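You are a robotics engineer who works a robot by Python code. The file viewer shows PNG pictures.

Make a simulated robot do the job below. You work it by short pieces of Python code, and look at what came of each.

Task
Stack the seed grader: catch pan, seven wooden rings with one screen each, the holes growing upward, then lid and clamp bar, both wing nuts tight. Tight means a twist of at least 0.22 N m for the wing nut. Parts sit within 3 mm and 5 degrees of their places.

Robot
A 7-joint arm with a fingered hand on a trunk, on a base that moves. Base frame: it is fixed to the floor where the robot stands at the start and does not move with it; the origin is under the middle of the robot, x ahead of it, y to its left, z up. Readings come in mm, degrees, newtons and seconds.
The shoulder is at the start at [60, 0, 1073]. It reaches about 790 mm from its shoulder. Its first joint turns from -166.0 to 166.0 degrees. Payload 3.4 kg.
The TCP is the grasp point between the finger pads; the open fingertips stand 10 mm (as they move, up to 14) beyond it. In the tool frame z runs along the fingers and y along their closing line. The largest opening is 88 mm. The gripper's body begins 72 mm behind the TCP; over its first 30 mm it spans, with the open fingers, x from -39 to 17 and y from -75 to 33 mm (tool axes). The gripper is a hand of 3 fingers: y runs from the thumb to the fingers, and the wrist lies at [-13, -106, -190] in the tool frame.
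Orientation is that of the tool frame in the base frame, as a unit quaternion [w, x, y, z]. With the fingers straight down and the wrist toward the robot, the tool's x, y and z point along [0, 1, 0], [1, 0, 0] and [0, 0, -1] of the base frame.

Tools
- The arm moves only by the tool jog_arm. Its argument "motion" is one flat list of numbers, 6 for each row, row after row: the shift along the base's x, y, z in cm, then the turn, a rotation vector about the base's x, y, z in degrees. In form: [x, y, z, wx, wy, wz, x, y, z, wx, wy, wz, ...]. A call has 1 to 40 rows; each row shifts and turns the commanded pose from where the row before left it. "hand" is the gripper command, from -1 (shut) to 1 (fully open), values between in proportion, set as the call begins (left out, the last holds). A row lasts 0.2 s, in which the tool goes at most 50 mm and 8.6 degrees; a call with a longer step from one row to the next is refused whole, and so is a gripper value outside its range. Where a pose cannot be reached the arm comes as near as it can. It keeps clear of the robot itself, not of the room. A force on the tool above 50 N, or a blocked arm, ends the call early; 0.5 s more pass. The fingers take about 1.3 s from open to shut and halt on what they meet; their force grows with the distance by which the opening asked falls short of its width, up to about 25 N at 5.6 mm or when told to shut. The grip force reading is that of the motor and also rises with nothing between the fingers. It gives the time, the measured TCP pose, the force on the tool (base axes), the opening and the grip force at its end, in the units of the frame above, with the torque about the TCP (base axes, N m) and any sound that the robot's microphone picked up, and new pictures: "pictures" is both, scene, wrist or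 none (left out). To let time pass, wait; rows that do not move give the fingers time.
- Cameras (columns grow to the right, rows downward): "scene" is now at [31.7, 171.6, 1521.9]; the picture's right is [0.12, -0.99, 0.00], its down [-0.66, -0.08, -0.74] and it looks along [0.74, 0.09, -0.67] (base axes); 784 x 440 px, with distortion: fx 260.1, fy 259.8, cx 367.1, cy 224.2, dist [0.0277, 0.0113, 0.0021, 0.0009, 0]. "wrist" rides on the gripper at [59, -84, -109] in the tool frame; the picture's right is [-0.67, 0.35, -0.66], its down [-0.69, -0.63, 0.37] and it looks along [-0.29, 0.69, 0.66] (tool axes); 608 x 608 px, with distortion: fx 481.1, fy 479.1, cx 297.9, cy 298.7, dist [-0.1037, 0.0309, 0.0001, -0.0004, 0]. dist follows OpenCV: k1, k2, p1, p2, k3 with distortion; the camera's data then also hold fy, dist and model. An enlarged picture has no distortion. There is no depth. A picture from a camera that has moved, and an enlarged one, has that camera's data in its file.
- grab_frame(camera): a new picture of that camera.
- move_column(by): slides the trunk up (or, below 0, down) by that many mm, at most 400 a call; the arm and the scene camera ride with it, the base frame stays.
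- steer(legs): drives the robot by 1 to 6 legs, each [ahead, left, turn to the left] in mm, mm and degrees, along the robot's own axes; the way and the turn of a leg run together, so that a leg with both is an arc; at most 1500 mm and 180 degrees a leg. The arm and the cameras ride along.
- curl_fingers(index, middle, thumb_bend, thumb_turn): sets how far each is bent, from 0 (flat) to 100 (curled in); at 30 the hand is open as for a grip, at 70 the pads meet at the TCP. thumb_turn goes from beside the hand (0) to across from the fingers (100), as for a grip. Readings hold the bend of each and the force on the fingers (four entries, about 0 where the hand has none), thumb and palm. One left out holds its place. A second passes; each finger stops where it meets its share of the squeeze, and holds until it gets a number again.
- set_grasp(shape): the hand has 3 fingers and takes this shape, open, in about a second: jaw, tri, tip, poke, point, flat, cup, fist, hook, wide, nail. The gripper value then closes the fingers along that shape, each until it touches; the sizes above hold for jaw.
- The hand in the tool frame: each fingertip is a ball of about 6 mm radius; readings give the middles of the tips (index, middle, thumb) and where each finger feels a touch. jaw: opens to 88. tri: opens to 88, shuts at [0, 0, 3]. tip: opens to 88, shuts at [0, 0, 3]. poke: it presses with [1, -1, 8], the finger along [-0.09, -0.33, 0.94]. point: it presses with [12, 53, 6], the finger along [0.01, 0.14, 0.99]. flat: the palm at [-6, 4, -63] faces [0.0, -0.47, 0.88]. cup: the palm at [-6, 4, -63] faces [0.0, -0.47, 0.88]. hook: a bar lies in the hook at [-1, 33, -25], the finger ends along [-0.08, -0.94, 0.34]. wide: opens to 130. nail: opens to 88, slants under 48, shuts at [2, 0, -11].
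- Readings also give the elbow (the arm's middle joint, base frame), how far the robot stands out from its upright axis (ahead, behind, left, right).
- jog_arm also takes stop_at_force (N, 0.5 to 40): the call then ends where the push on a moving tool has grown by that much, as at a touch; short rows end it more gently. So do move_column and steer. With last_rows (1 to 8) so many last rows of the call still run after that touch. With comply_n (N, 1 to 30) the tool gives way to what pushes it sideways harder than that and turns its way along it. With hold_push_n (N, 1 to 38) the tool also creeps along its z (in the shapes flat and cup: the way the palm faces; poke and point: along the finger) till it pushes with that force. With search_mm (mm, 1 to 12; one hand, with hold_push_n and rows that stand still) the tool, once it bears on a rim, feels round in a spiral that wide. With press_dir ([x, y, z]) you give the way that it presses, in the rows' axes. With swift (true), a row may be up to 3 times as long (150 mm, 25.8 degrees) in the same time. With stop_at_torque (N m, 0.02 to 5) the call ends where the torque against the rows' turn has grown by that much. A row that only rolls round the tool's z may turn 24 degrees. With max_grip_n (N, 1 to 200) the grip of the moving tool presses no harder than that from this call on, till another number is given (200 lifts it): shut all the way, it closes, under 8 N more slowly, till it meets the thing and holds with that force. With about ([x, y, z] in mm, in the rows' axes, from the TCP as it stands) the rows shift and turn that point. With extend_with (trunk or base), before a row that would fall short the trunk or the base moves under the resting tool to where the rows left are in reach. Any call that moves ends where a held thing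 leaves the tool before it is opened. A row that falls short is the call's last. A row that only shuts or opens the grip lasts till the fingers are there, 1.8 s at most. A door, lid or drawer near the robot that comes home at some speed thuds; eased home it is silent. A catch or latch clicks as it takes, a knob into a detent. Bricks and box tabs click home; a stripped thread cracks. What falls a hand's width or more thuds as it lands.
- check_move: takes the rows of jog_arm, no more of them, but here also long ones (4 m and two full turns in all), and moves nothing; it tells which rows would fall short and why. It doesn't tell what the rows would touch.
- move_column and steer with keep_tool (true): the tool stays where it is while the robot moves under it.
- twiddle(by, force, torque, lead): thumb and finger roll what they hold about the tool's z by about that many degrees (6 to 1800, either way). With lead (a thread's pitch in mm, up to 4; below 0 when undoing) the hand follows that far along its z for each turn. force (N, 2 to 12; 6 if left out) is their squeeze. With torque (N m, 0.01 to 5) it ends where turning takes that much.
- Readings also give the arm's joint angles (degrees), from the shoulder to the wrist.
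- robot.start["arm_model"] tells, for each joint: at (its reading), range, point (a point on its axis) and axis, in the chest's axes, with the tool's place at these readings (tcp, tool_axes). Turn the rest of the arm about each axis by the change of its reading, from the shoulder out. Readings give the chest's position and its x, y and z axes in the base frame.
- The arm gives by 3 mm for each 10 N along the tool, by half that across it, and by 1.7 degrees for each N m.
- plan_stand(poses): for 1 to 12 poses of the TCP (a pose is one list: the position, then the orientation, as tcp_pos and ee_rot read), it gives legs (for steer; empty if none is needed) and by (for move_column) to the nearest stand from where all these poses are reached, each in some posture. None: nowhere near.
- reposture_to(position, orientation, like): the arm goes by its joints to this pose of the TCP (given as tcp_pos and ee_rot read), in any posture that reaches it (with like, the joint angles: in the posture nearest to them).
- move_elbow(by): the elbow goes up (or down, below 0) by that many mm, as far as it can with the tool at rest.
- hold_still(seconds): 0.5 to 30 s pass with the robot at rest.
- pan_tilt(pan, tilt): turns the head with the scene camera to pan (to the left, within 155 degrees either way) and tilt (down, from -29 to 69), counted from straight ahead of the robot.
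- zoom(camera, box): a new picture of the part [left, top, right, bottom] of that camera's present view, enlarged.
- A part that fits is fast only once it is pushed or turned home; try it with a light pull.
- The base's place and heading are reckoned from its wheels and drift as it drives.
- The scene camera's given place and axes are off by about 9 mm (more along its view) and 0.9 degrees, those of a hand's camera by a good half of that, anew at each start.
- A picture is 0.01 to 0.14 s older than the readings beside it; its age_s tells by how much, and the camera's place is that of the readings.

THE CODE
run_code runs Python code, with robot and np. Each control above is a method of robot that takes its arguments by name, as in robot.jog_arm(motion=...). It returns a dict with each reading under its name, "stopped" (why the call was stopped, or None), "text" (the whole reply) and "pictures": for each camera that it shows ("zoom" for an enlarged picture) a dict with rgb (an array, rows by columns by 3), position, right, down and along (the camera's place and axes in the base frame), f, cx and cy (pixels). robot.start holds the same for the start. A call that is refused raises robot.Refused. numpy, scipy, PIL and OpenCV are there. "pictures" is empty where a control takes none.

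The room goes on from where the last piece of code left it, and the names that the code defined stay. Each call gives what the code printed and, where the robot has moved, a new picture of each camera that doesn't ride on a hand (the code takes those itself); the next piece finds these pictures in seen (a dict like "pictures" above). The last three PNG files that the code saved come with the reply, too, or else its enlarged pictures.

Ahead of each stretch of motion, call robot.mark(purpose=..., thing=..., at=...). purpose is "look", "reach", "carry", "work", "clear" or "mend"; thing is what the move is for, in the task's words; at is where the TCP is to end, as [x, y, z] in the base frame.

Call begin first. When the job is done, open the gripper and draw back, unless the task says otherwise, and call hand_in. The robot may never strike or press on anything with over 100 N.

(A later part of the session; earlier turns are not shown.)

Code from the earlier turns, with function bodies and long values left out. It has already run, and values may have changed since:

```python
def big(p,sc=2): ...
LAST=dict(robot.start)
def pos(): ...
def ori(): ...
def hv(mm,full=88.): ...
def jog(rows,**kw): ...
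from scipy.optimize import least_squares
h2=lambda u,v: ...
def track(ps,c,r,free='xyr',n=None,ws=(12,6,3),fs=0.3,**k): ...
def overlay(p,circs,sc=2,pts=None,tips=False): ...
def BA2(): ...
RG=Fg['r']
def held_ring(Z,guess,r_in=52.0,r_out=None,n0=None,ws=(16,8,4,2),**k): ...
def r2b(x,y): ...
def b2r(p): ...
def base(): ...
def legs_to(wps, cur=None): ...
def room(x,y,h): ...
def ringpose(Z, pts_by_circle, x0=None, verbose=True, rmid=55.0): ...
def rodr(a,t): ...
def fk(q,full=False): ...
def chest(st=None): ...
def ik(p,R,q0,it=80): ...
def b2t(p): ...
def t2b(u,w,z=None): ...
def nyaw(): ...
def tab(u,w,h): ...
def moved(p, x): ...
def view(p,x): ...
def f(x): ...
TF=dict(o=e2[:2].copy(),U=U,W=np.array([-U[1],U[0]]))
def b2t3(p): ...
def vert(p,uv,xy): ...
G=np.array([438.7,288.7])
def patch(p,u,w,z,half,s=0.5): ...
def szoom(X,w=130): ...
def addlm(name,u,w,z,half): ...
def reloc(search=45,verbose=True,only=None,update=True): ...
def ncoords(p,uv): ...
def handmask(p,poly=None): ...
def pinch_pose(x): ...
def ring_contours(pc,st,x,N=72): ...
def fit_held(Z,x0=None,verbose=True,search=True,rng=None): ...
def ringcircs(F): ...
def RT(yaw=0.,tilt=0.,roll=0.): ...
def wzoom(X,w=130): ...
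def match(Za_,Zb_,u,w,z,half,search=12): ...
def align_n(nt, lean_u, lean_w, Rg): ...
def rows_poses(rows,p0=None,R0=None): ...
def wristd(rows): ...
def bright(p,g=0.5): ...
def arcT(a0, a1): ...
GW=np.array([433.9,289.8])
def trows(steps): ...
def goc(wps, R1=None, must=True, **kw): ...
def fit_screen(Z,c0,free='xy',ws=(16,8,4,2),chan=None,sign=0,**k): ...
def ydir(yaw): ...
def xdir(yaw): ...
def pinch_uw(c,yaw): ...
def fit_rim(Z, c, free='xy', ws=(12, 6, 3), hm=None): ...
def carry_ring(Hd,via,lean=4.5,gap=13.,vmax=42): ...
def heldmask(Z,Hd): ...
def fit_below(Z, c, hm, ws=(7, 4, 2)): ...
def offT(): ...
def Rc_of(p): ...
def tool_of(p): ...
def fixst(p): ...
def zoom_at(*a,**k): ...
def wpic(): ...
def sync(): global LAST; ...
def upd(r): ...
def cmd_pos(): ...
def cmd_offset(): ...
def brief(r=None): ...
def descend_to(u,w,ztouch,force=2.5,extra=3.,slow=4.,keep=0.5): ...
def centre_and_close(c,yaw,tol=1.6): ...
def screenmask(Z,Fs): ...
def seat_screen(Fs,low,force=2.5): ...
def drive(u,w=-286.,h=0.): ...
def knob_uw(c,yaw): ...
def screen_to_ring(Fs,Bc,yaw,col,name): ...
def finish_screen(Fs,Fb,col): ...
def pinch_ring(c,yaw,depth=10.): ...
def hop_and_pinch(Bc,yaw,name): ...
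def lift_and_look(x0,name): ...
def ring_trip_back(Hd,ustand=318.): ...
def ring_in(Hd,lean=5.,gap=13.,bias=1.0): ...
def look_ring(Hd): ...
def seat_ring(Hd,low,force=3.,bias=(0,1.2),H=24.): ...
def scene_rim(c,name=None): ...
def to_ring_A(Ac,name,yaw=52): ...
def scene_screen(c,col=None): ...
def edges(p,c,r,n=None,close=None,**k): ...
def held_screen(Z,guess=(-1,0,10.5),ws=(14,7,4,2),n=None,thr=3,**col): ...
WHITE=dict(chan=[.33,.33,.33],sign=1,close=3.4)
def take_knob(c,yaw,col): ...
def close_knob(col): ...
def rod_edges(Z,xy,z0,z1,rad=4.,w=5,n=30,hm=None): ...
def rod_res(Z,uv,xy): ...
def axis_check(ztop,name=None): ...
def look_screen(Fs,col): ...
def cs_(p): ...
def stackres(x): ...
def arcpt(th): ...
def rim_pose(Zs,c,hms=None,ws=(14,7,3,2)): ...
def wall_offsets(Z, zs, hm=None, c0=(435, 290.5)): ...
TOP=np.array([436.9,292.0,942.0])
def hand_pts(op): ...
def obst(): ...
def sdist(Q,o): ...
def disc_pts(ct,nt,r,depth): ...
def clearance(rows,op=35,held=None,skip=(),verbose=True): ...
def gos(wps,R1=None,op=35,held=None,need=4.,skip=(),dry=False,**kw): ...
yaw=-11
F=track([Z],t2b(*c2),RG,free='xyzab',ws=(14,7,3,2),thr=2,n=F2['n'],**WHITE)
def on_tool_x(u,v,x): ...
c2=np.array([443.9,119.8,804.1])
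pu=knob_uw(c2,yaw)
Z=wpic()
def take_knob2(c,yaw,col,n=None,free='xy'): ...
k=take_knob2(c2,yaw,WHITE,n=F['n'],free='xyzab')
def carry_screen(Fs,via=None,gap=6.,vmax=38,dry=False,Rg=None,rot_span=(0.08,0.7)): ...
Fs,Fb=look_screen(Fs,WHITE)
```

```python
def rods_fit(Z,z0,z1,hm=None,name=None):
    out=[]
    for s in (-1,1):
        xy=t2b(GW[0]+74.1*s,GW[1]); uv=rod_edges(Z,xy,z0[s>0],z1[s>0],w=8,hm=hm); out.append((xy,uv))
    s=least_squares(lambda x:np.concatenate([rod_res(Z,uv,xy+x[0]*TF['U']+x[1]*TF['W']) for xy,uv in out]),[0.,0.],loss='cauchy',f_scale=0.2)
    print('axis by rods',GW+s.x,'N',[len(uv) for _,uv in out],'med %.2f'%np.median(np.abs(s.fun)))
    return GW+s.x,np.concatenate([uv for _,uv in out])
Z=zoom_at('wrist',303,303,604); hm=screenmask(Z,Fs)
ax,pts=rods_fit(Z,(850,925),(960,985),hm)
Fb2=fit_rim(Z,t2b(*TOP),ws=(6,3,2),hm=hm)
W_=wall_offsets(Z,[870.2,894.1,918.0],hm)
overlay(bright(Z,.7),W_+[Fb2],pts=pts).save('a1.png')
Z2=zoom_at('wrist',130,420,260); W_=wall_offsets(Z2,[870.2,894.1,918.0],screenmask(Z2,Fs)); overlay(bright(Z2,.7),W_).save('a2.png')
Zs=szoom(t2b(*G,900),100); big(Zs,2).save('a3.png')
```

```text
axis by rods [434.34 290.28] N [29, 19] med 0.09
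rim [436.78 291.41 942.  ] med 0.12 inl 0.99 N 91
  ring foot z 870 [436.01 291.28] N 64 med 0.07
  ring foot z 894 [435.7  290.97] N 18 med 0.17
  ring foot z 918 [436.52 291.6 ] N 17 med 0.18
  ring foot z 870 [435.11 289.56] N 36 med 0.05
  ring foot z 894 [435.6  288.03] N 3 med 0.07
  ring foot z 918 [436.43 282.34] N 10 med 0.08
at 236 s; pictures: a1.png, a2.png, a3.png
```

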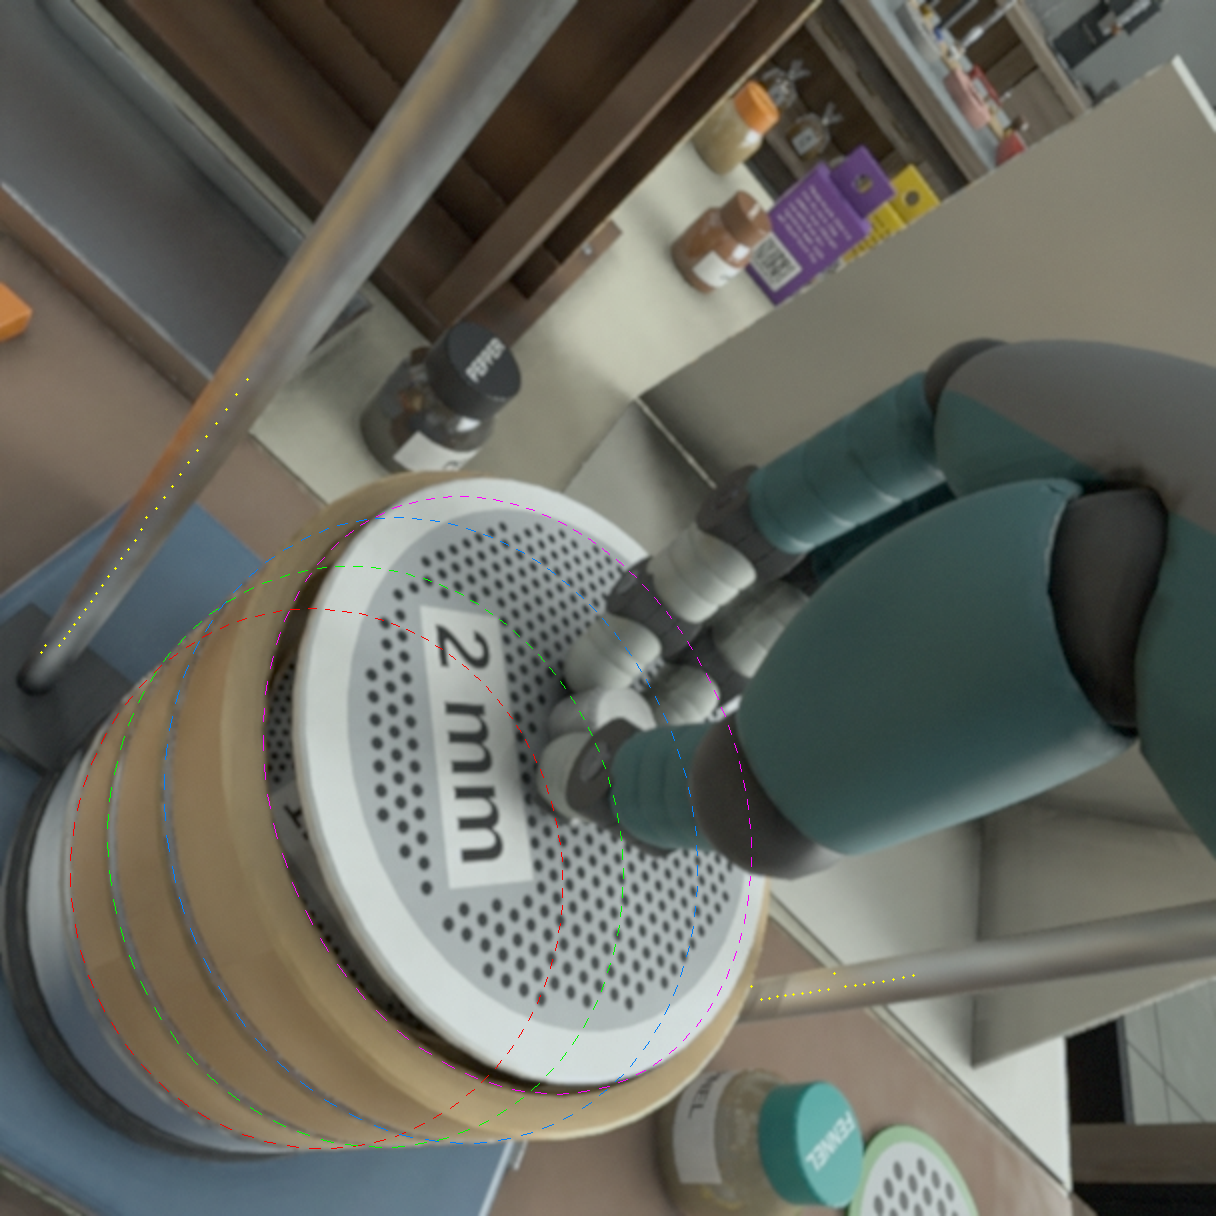

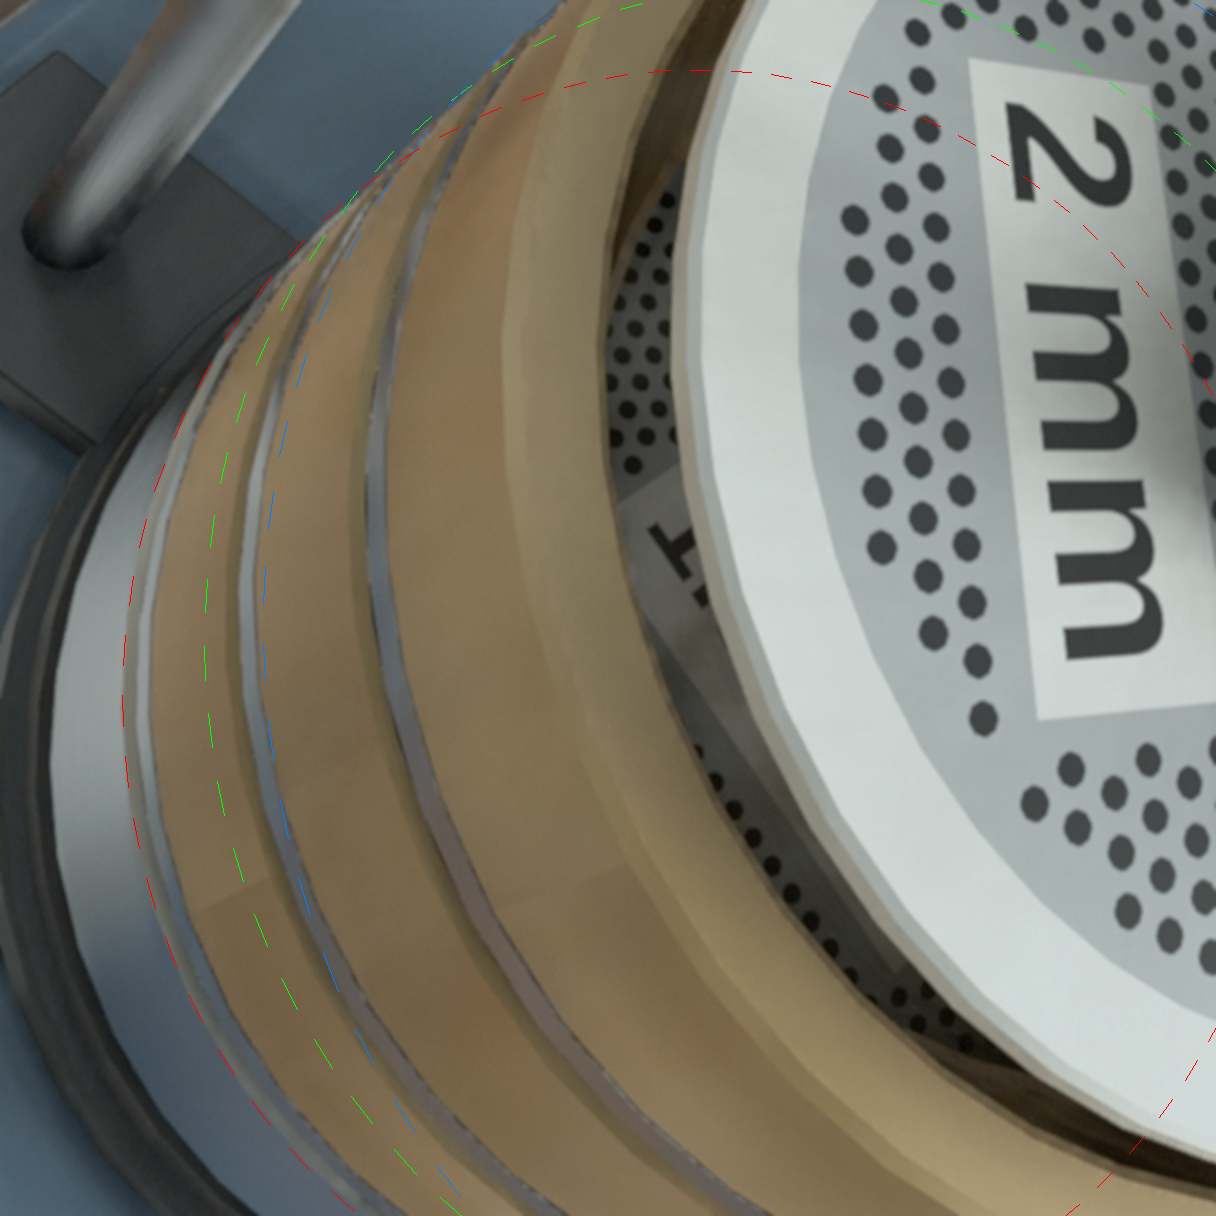

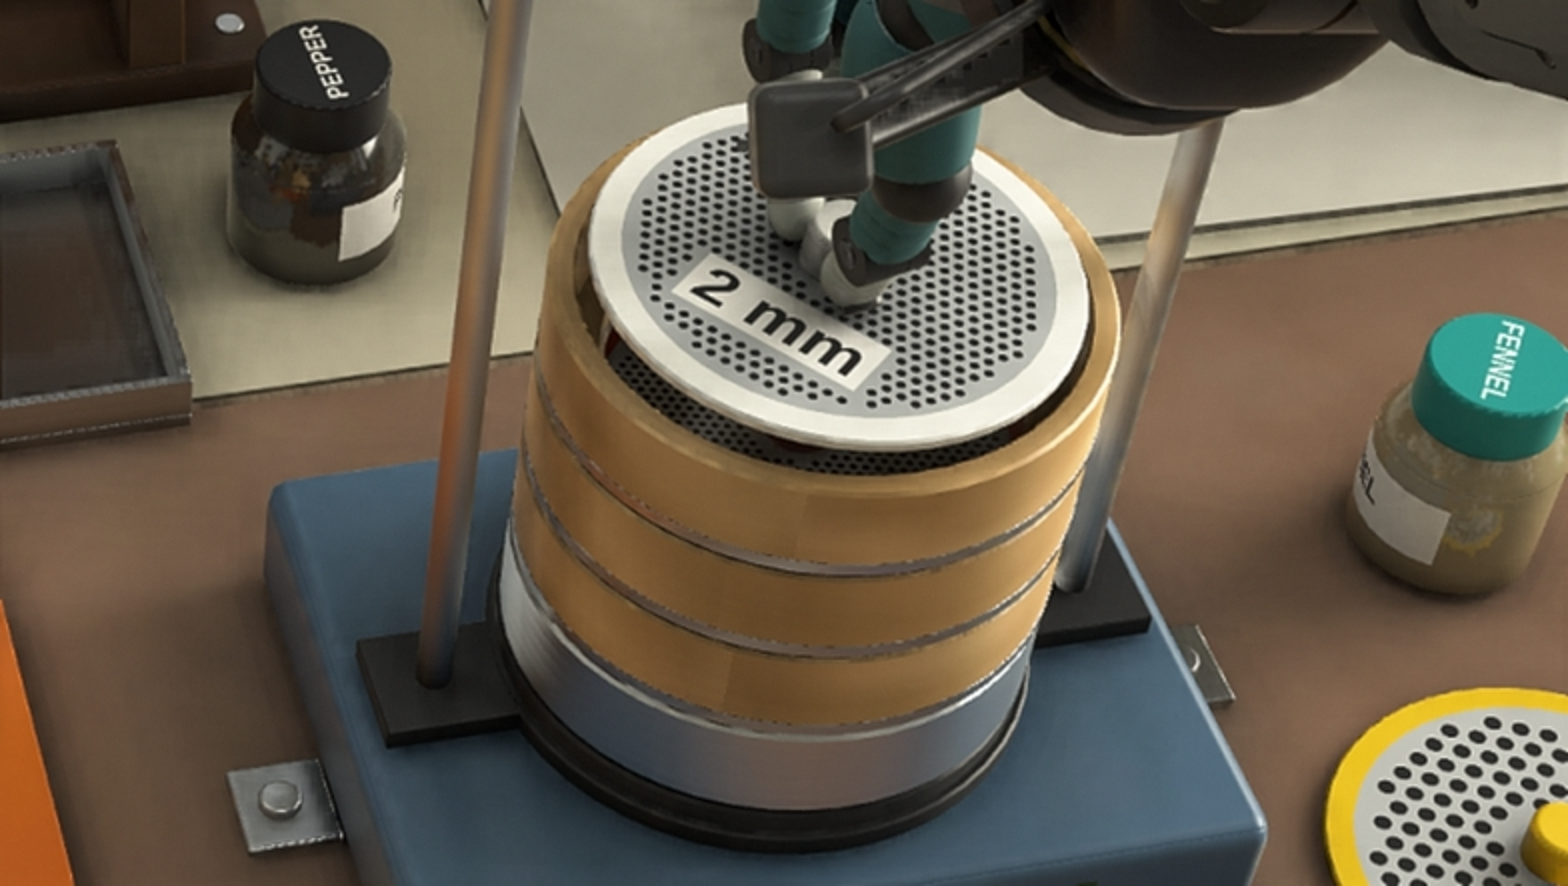

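```python
Fs,Fb=finish_screen(Fs,Fb,WHITE)
```

```text
t 239.7 tcp [435.5 290.1 935.2] cmd-true [ 0.3 -0.2 -0.8] F [ 0.6 -0.1  1. ] open 7.3 grip 11.6 [6.6, 8.9, 11.1] q [50, 36, 40, 98, -21, 16, -6] | stopped
   >> touch: [[3.0, 7.2, 2.3], [-7.3, 7.3, 3.1], [-1.6, -7.4, 2.2]] / stopped in row 13
expected z 935.6
screen: tool [-1.54  1.15 11.31] table [436.79 291.8  923.91] lean u,w [0.15 0.22] med 0.04 inl 0.97 N 107
rim [436.36 292.   942.  ] med 0.09 inl 1.00 N 109
below the rim by 18.1
at 240 s; pictures: scene, a2.png
```

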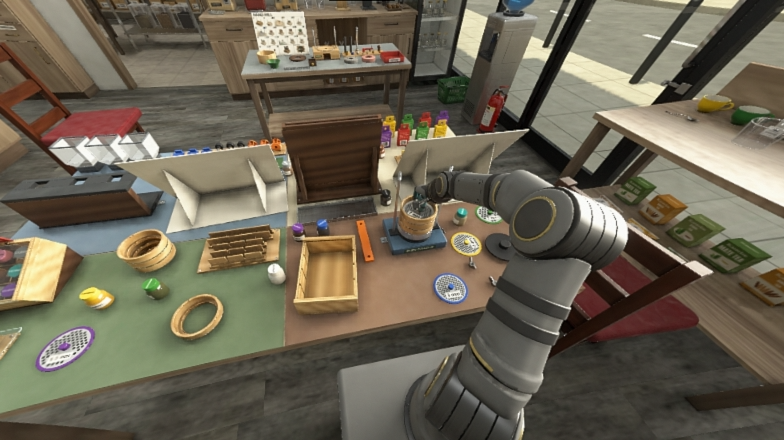

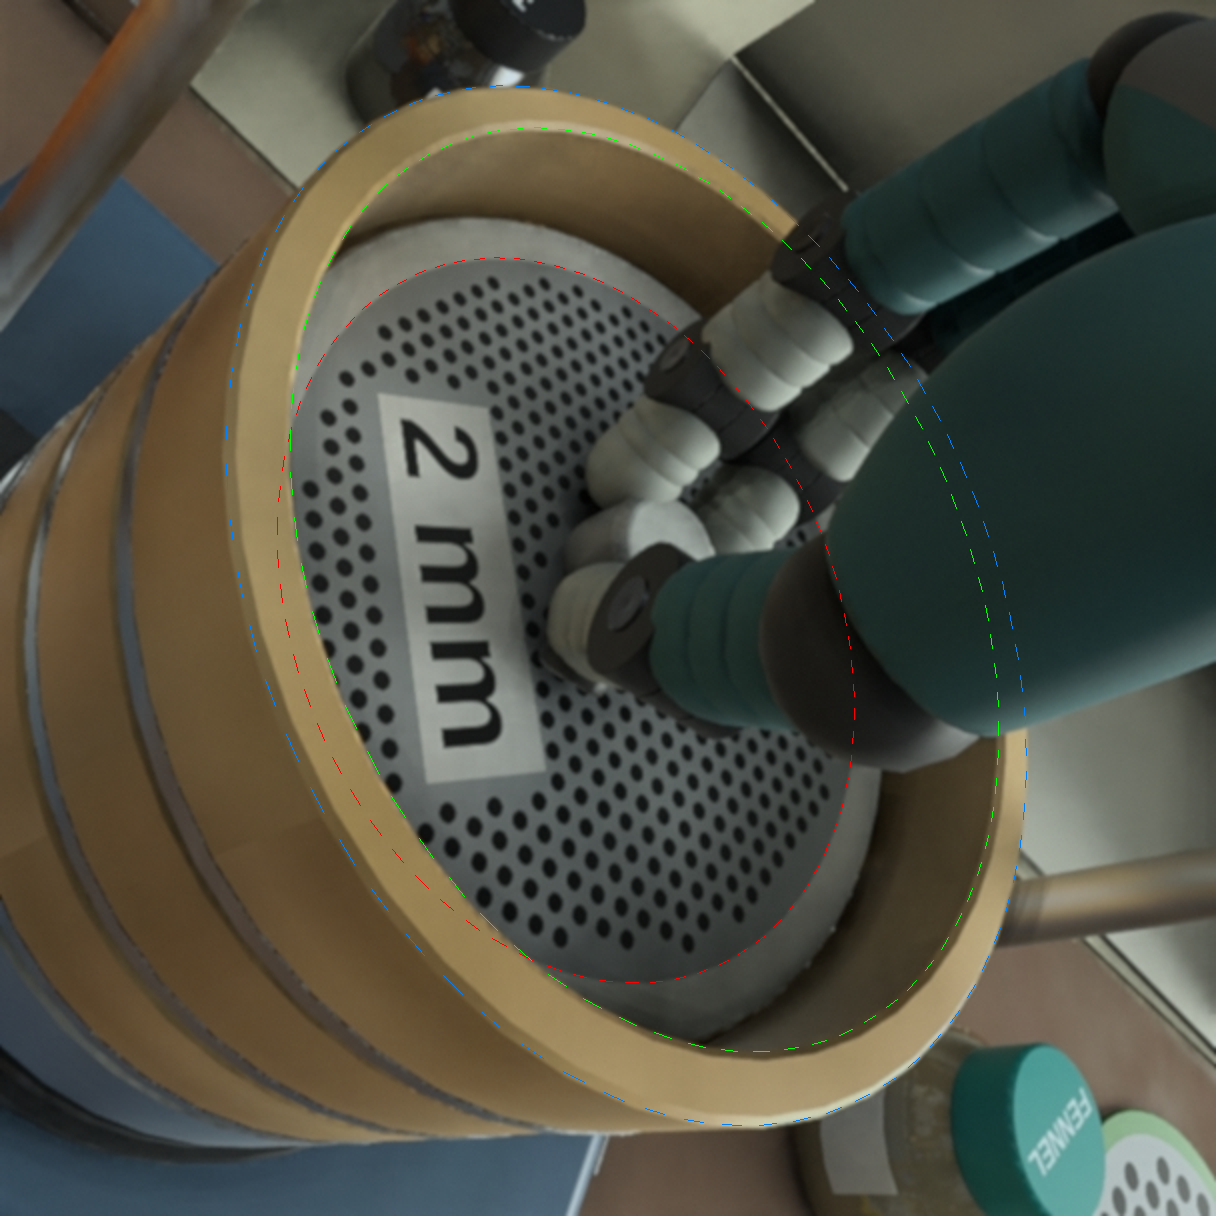

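```python
def stack_meas(Fs=None,col=None,top=None,z0=None):
    top=TOP if top is None else top
    Z=zoom_at('wrist',303,303,604); hm=handmask(Z)
    ax,pts=rods_fit(Z,(top[2]-70,top[2]-10),(top[2]+15,top[2]+45),hm)
    Fb=fit_rim(Z,t2b(*top),ws=(10,5,3,2),hm=hm); print('rim off axis',b2t(Fb['c'])-ax)
    L=[Fb,(Fb['c'],57.8)]
    if Fs is not None:
        Fs=held_screen(Z,Fs['tool'],ws=(8,4,2),**col); print('screen off axis',b2t(Fs['c'])-ax); L.append(Fs)
    overlay(bright(Z,.7),L,pts=pts).save('a1.png'); return ax,Fb,Fs
ax,Fb,Fs=stack_meas(Fs,WHITE)
d=ax-b2t(Fb['c']); L=np.linalg.norm(d); d/=L; need=L+0.8+1.7+(b2t(Fs['c'])-b2t(Fb['c']))@(-d); print(d,L,need)
robot.mark(purpose='mend',thing='wooden rings, back onto the axis',at=[float(x) for x in pos()+np.r_[(d[0]*TF['U']+d[1]*TF['W'])*need,0]])
jog(trows([(d[0]*need/5,d[1]*need/5,0.15)]*5),stop_at_force=6); brief()
ax,Fb,Fs=stack_meas(Fs,WHITE)
```

```text
axis by rods [434.04 290.87] N [30, 7] med 0.09
rim [436.4  291.96 942.  ] med 0.12 inl 0.99 N 110
rim off axis [2.36 1.09]
screen: tool [-1.49  1.12 11.32] table [436.74 291.76 923.9 ] lean u,w [0.18 0.33] med 0.05 inl 0.99 N 105
screen off axis [2.7  0.89]
[-0.91 -0.42] 2.594988637908391 5.32345772271108
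t 240.9 tcp [430.1 287.  935.7] cmd-true [ 0.9  0.6 -0.6] F [ 1.3  0.3 -0.1] open 7.3 grip 9.5 [5.9, 8.7, 9.4] q [49, 35, 39, 99, -21, 16, -5] 
   >> touch: [[3.5, 7.5, 3.5], [-7.4, 7.5, 4.7], [-0.3, -7.1, 2.7]]
axis by rods [433.6  289.61] N [30, 6] med 0.11
rim [434.96 291.1  942.  ] med 0.19 inl 0.95 N 58
rim off axis [1.36 1.49]
screen: tool [-1.57  0.96 11.45] table [431.27 288.44 924.22] lean u,w [0.2  0.04] med 0.04 inl 0.99 N 99
screen off axis [-2.32 -1.17]
at 241 s; pictures: scene, a1.png
```

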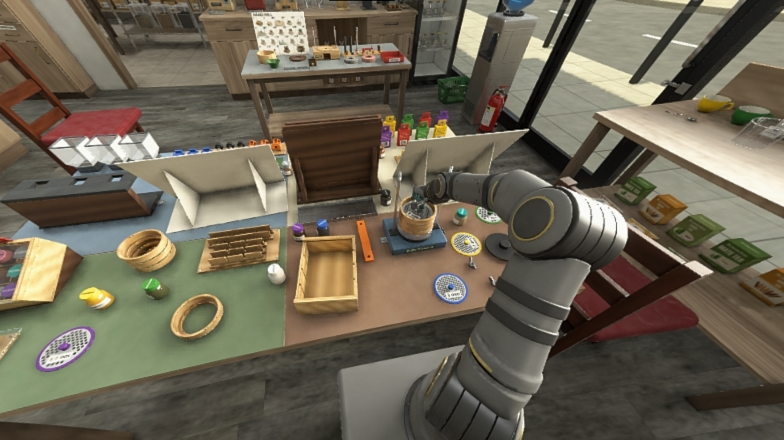

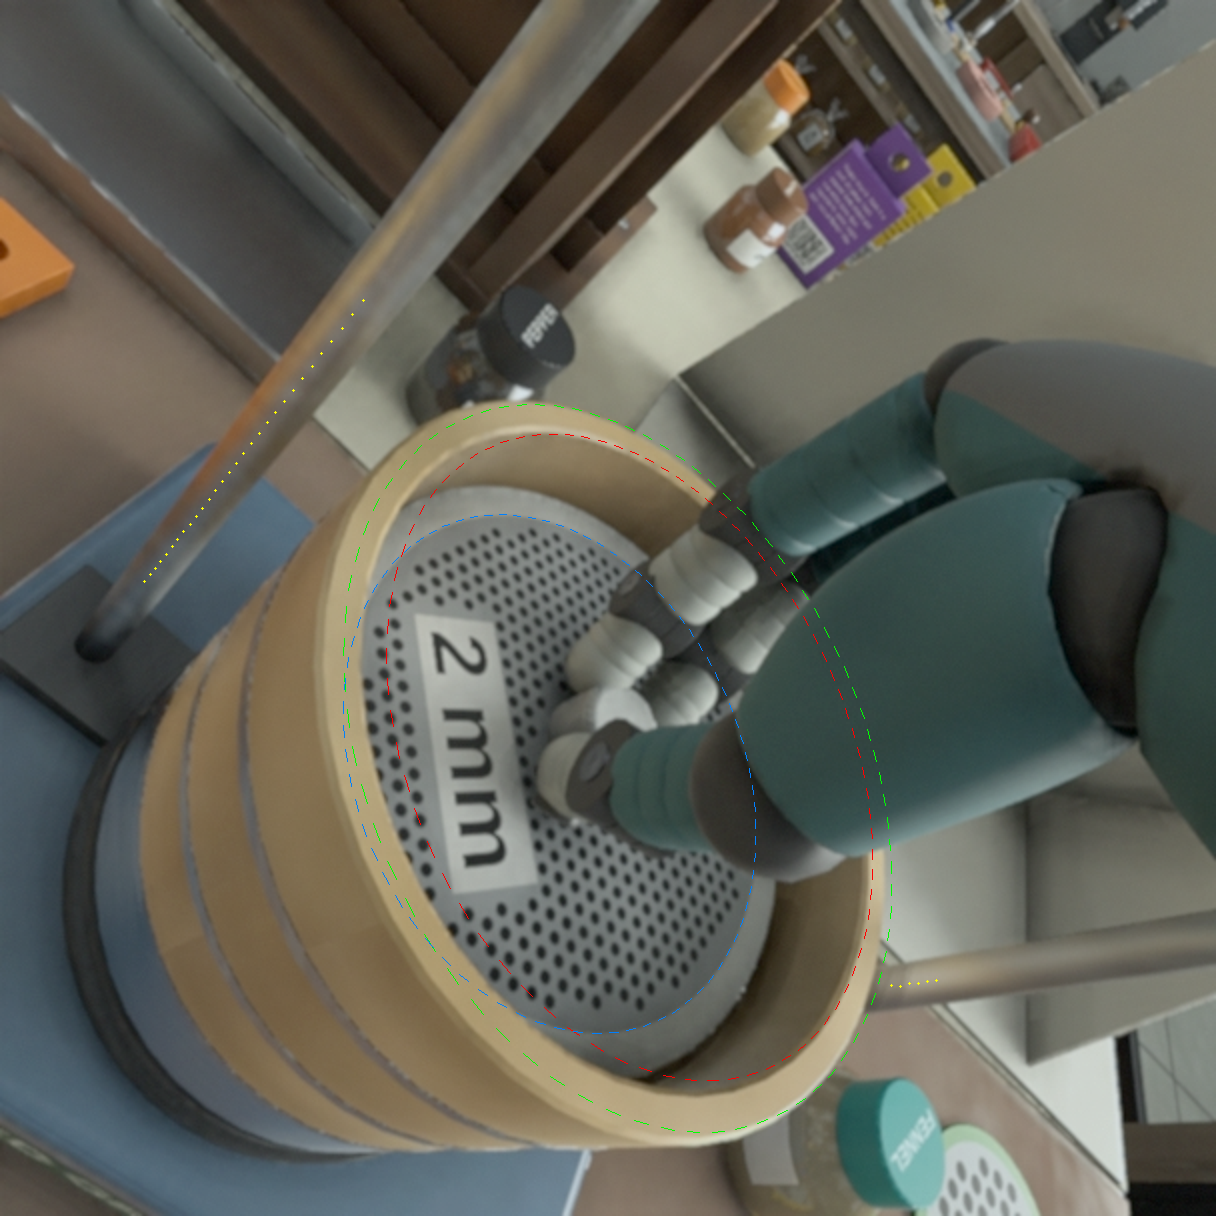

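```python
TOP=np.array([432.6,289.,942.])
ax,Fb,Fs=stack_meas(Fs,WHITE)
Z=zoom_at('wrist',150,430,300); big(bright(Z,.7),2).save('a2.png')
Zs=szoom(t2b(*G,900),100); big(Zs,2).save('a3.png')
```

```text
axis by rods [433.6  289.61] N [30, 6] med 0.12
rim [432.54 288.56 942.  ] med 0.14 inl 0.96 N 106
rim off axis [-1.06 -1.05]
screen: tool [-1.57  0.97 11.46] table [431.27 288.45 924.21] lean u,w [0.2  0.05] med 0.03 inl 0.99 N 101
screen off axis [-2.32 -1.16]
at 241 s; pictures: a1.png, a2.png, a3.png
```

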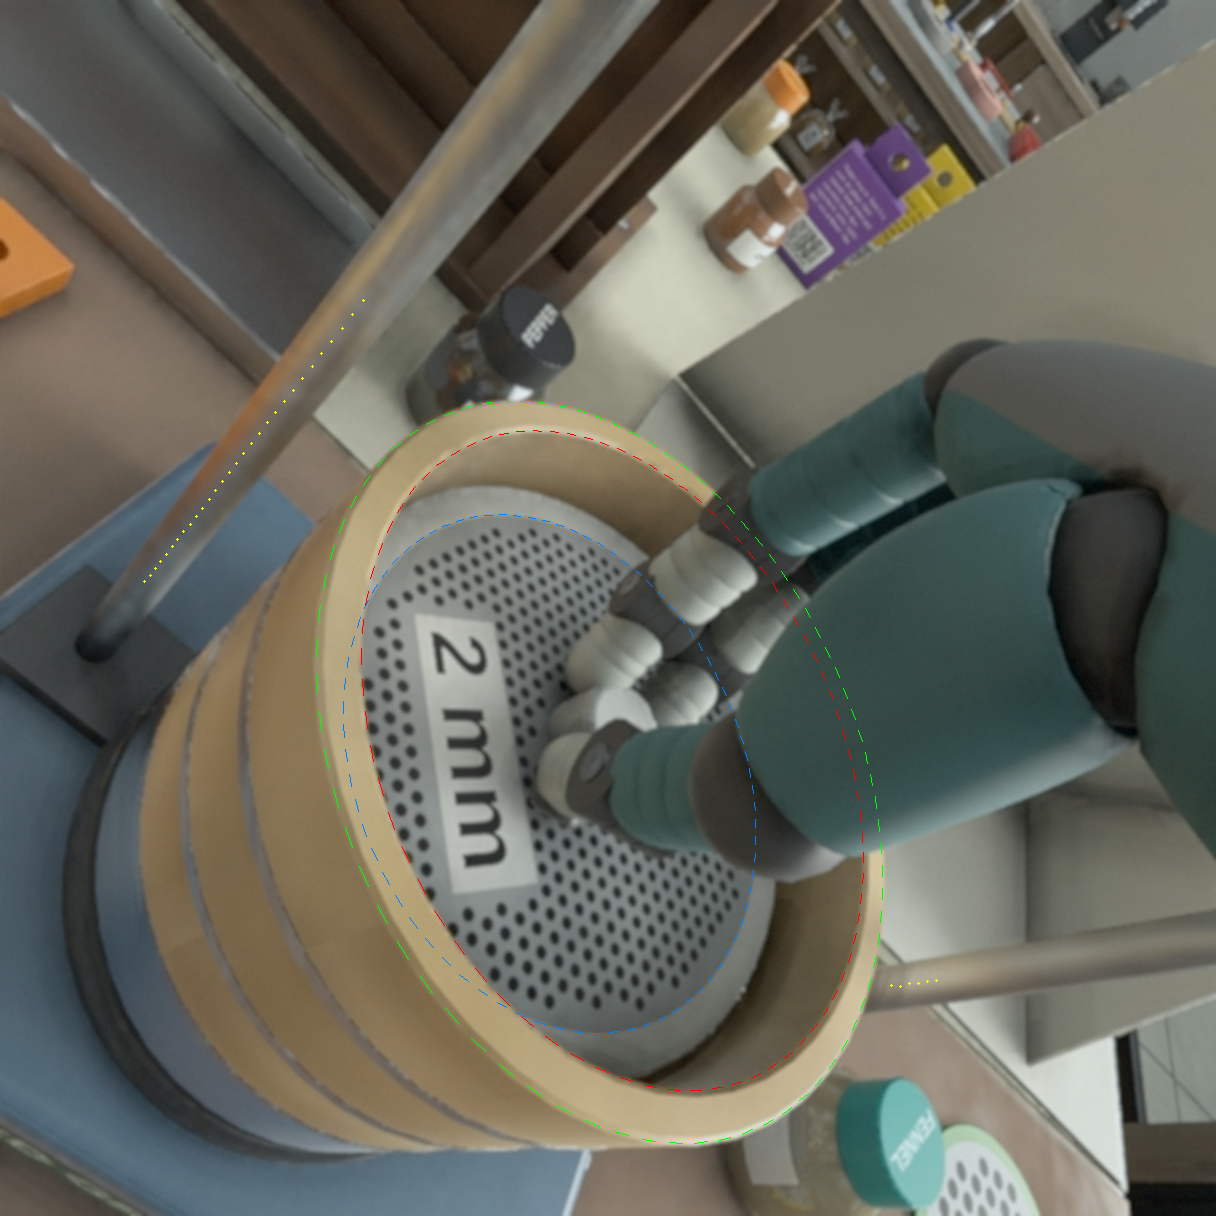

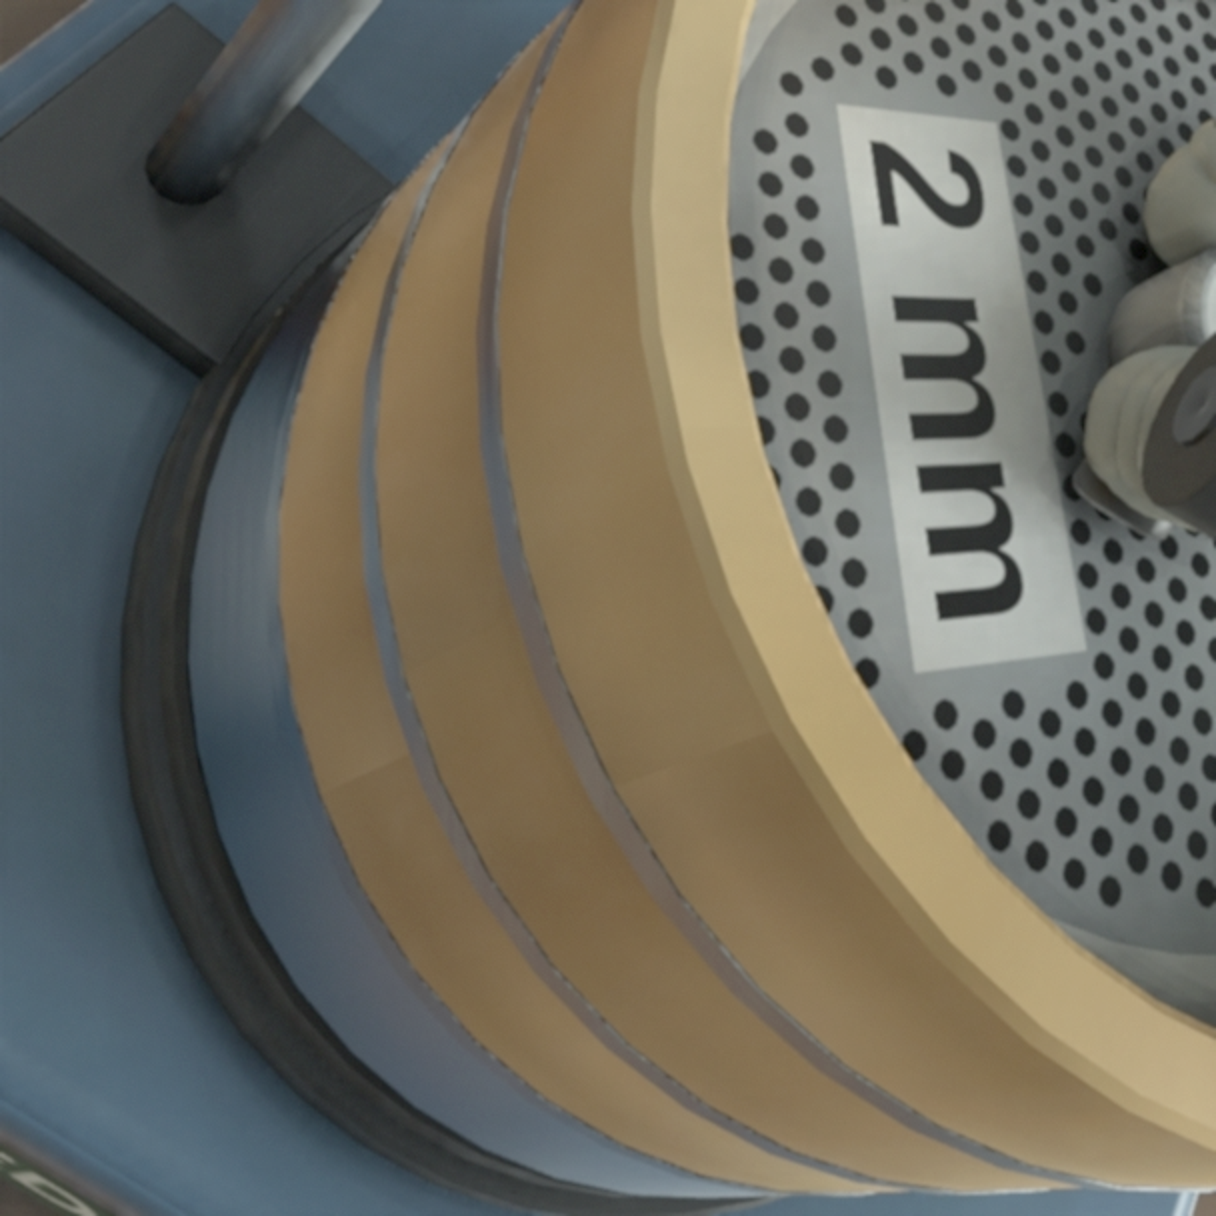

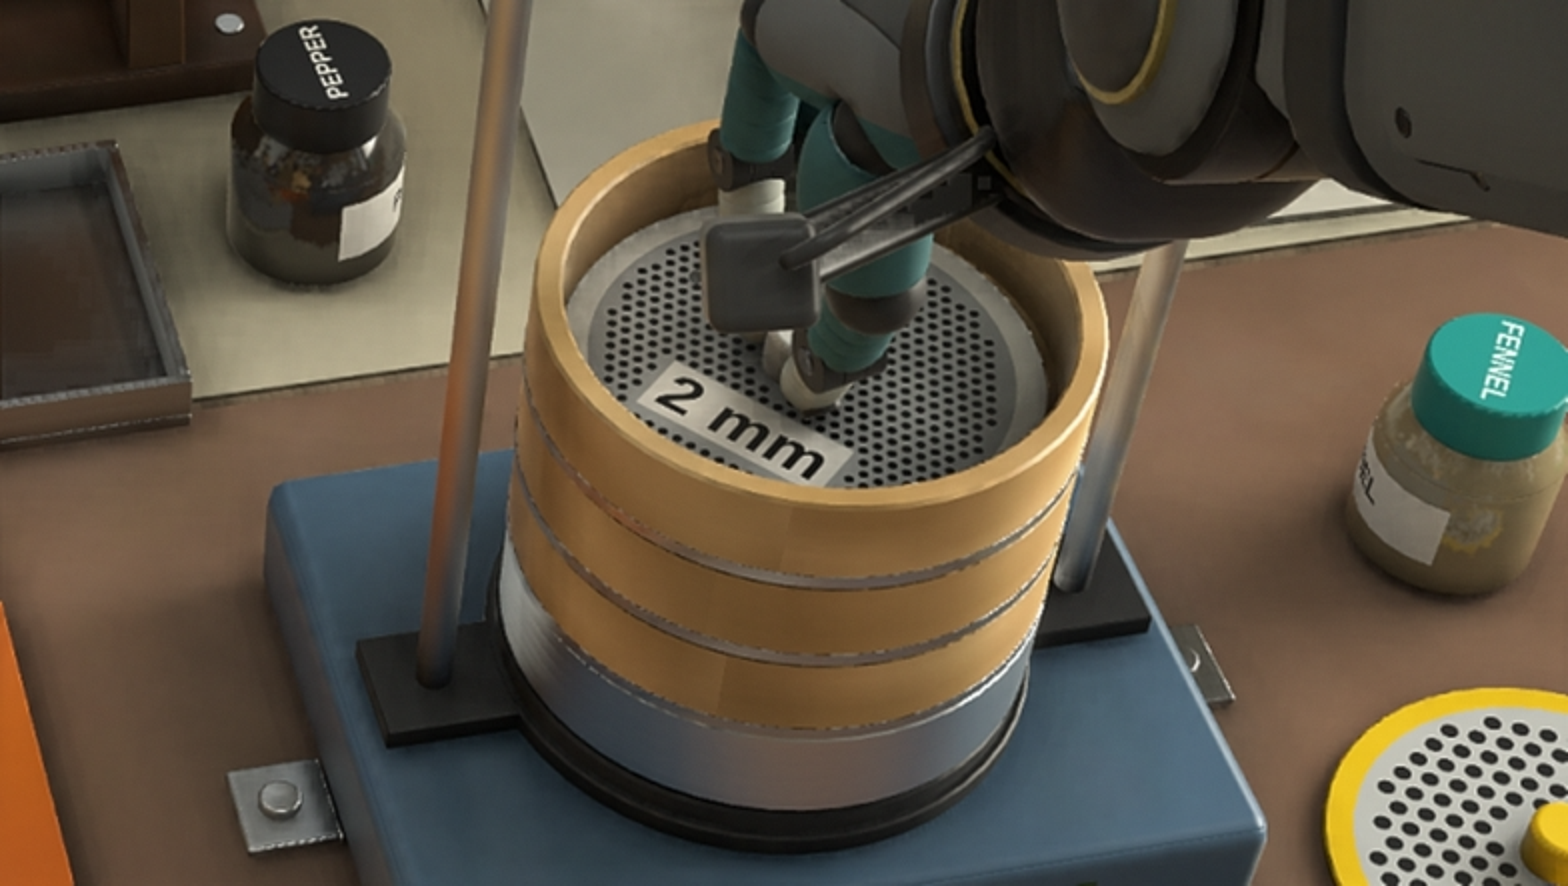

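```python
Ac=scene_rim((-228,126,829.7),'a2.png')
jog(trows([(0.85*0.95,0.52*0.95,-0.1)]*3),stop_at_force=6); brief()
ax,Fb,Fs=stack_meas(Fs,WHITE)
TOP=np.r_[GW+b2t(Fb['c'])-ax,942.]; print(TOP)
def to_ring(Ac,name,yaw=52,dry=False):
    pu=pinch_uw(Ac,yaw); p=b2t3(pos()); zc=max(935,p[2]+38)
    wps=[t2b(p[0],p[1],zc),t2b(p[0]-15,165,zc),t2b(60,120,935),t2b(*pu,915),t2b(*pu,Ac[2]-9.5+2.8)]
    if not dry: robot.mark(purpose='reach',thing=name,at=[float(x) for x in t2b(*pu,Ac[2]-6.7)])
    gos(wps,RT(yaw,-4),op=30,skip=('stack',),vmax=46,acc=10,blend=[16,40,60,30],rot_span=(0.16,0.85),pre=3,hand=hv(30,130),dry=dry)
    if dry: return
    brief()
    Z=zoom_at('wrist',320,300,400); F=fit_rim(Z,t2b(*Ac),ws=(10,5,2),hm=handmask(Z)); k=ori().T@(F['c']-pos()); print('ring in tool',k)
    overlay(Z,[F,(F['c'],57.8)],tips=True).save('a1.png'); return b2t3(F['c']),k
to_ring(Ac,'wooden ring 4',dry=True)
```

```text
rim [-224.04  119.54  829.7 ] med 0.08 inl 0.99 N 169
   -> [-228.74  120.34  829.7 ]
t 242.0 tcp [432.4 289.2 934.7] cmd-true [0.9 0.1 0.1] F [-0.5 -0.2  1.1] open 7.3 grip 9.7 [6.0, 8.2, 10.6] q [49, 36, 39, 99, -21, 16, -5] 
   >> touch: [[3.2, 6.6, 2.6], [-7.5, 7.2, 4.7], [-1.2, -7.0, 3.1]]
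axis by rods [434.76 290.92] N [30, 7] med 0.09
rim [433.57 289.45 942.  ] med 0.12 inl 1.00 N 118
rim off axis [-1.19 -1.48]
screen: tool [-1.46  0.87 11.36] table [433.56 290.53 923.33] lean u,w [0.09 0.38] med 0.03 inl 0.97 N 109
screen off axis [-1.2  -0.39]
[432.71 288.32 942.  ]
clearance (23 rows): 
every row is in reach
wrist distance 269.0 473.0
at 242 s; pictures: scene, a2.png, a1.png
```

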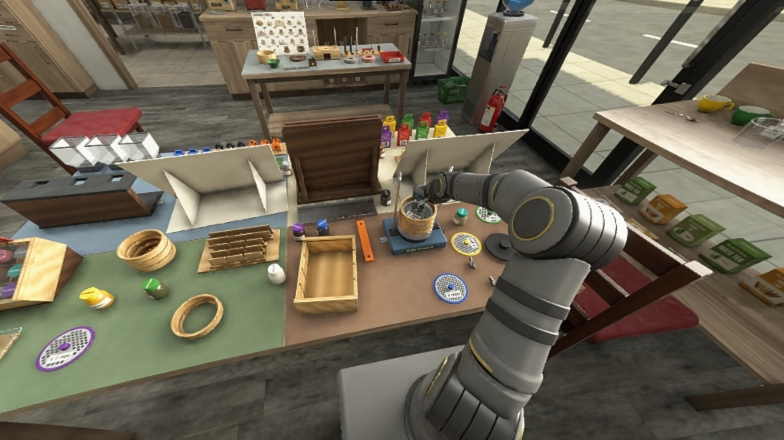

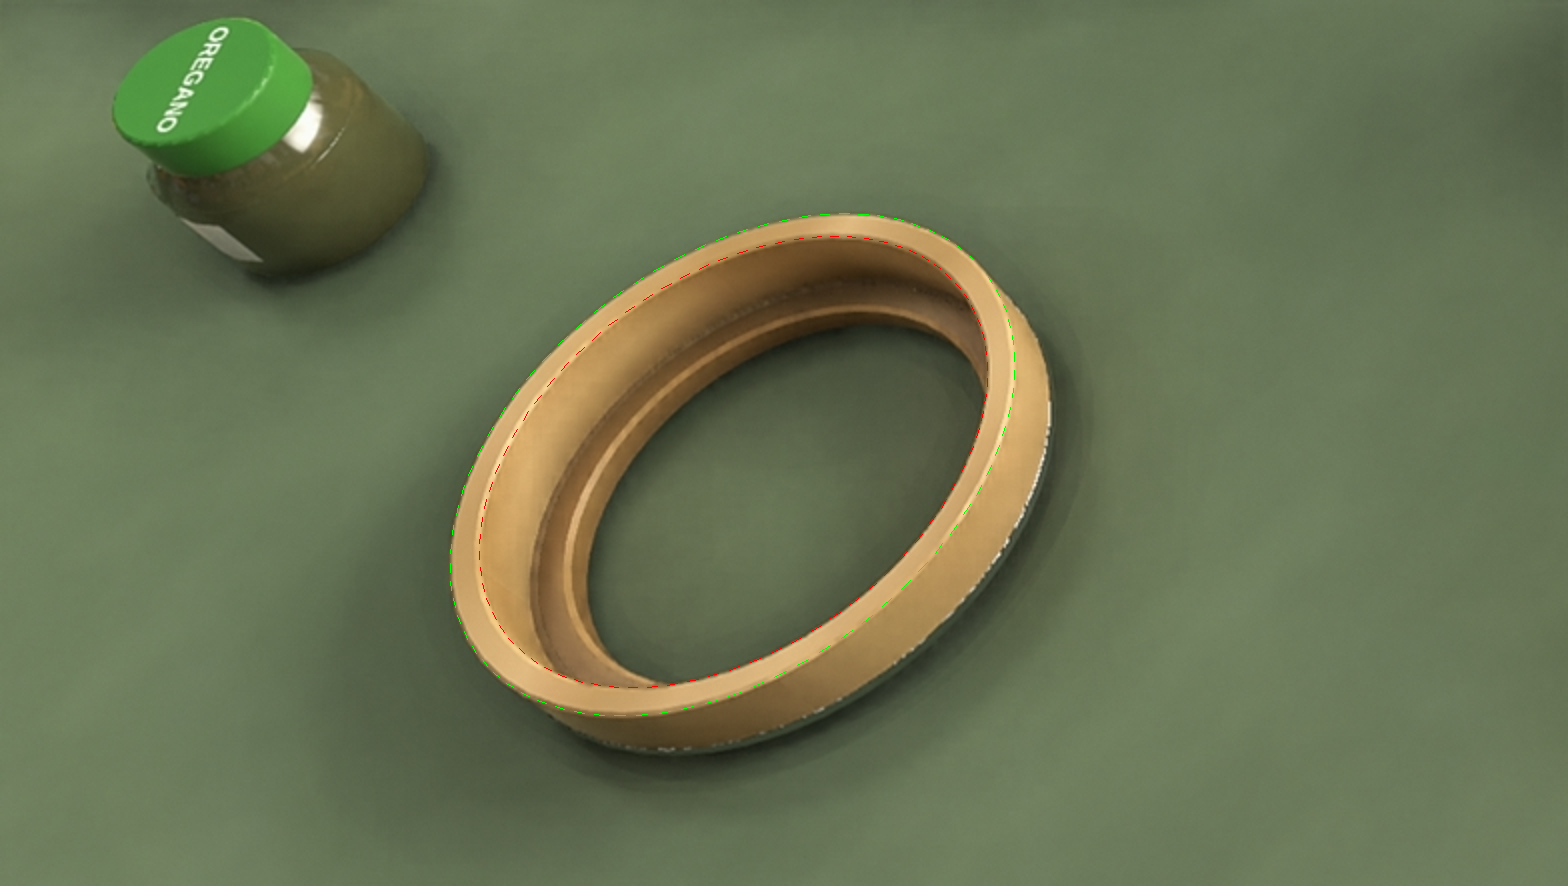

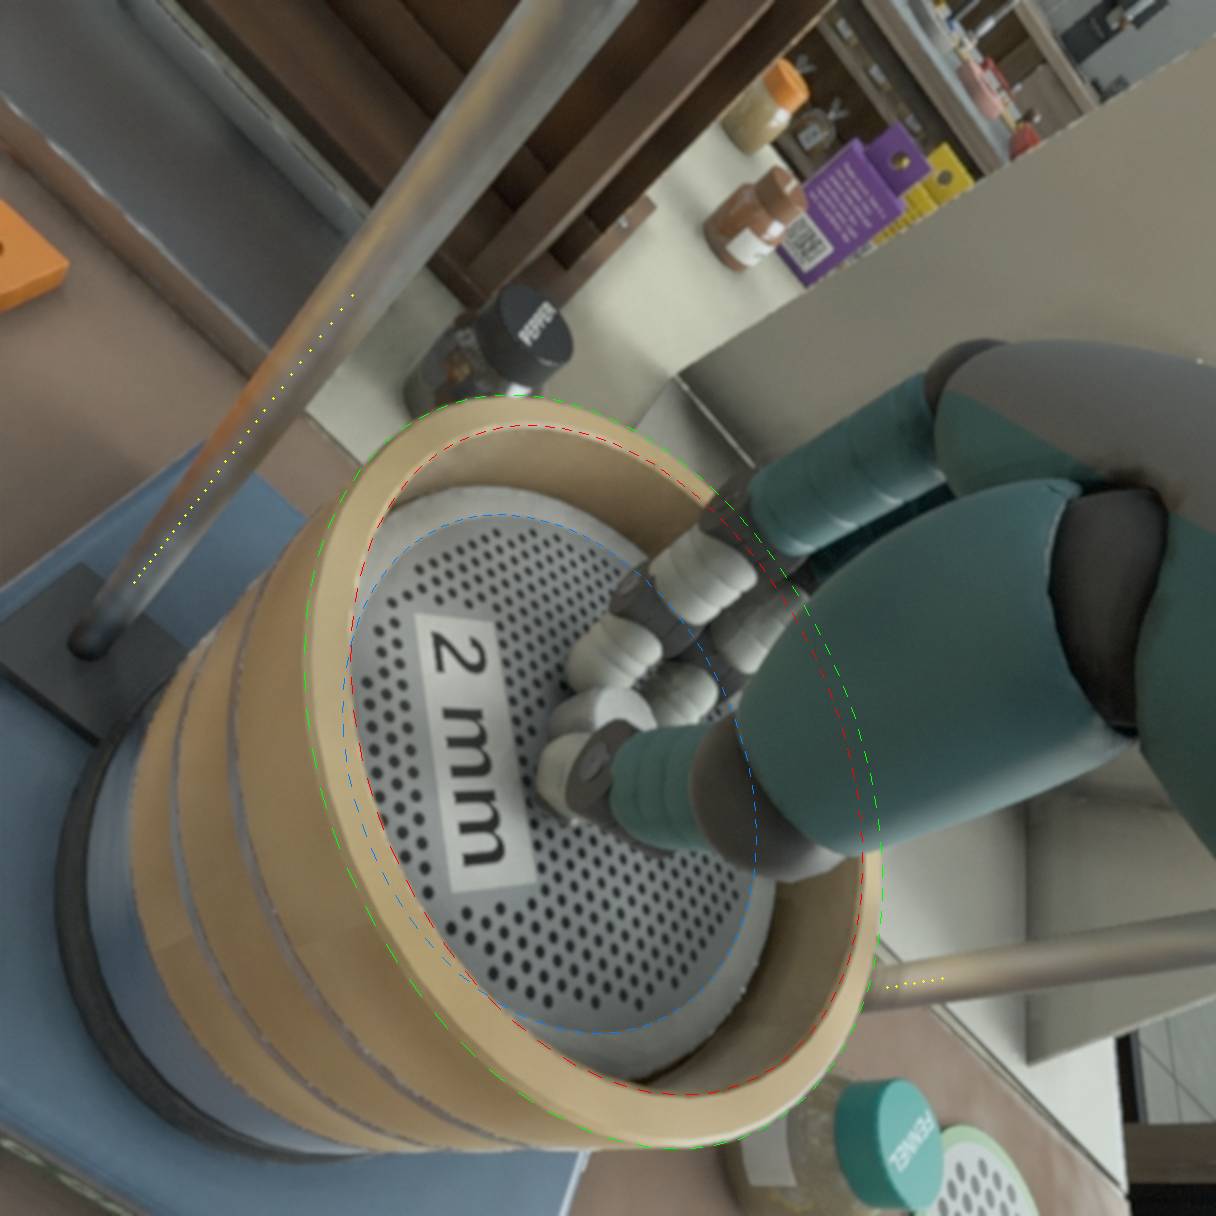

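```python
TOP=np.array([432.8,288.8,942.])
Ac2,k=to_ring(Ac,'wooden ring 4'); print(Ac2,k)
r=scene_rim(TOP,'a2.png')
```

```text
clearance (23 rows): 
t 250.0 tcp [-186.3   84.3  820.1] cmd-true [0.1 1.2 2.9] F [-0.5 -0.1  0.4] open 29.8 grip 0.0 [0.0, 0.0, 0.0] q [-65, 53, -8, 84, 9, 2, 0] 
rim [-228.63  120.5   829.7 ] med 0.11 inl 1.00 N 78
ring in tool [-2.55 56.18 -5.41]
[-228.63  120.5   829.7 ] [-2.55 56.18 -5.41]
rim [437.91 288.41 942.  ] med 0.10 inl 0.91 N 157
   -> [433.21 289.21 942.  ]
at 250 s; pictures: scene, a1.png, a2.png
```

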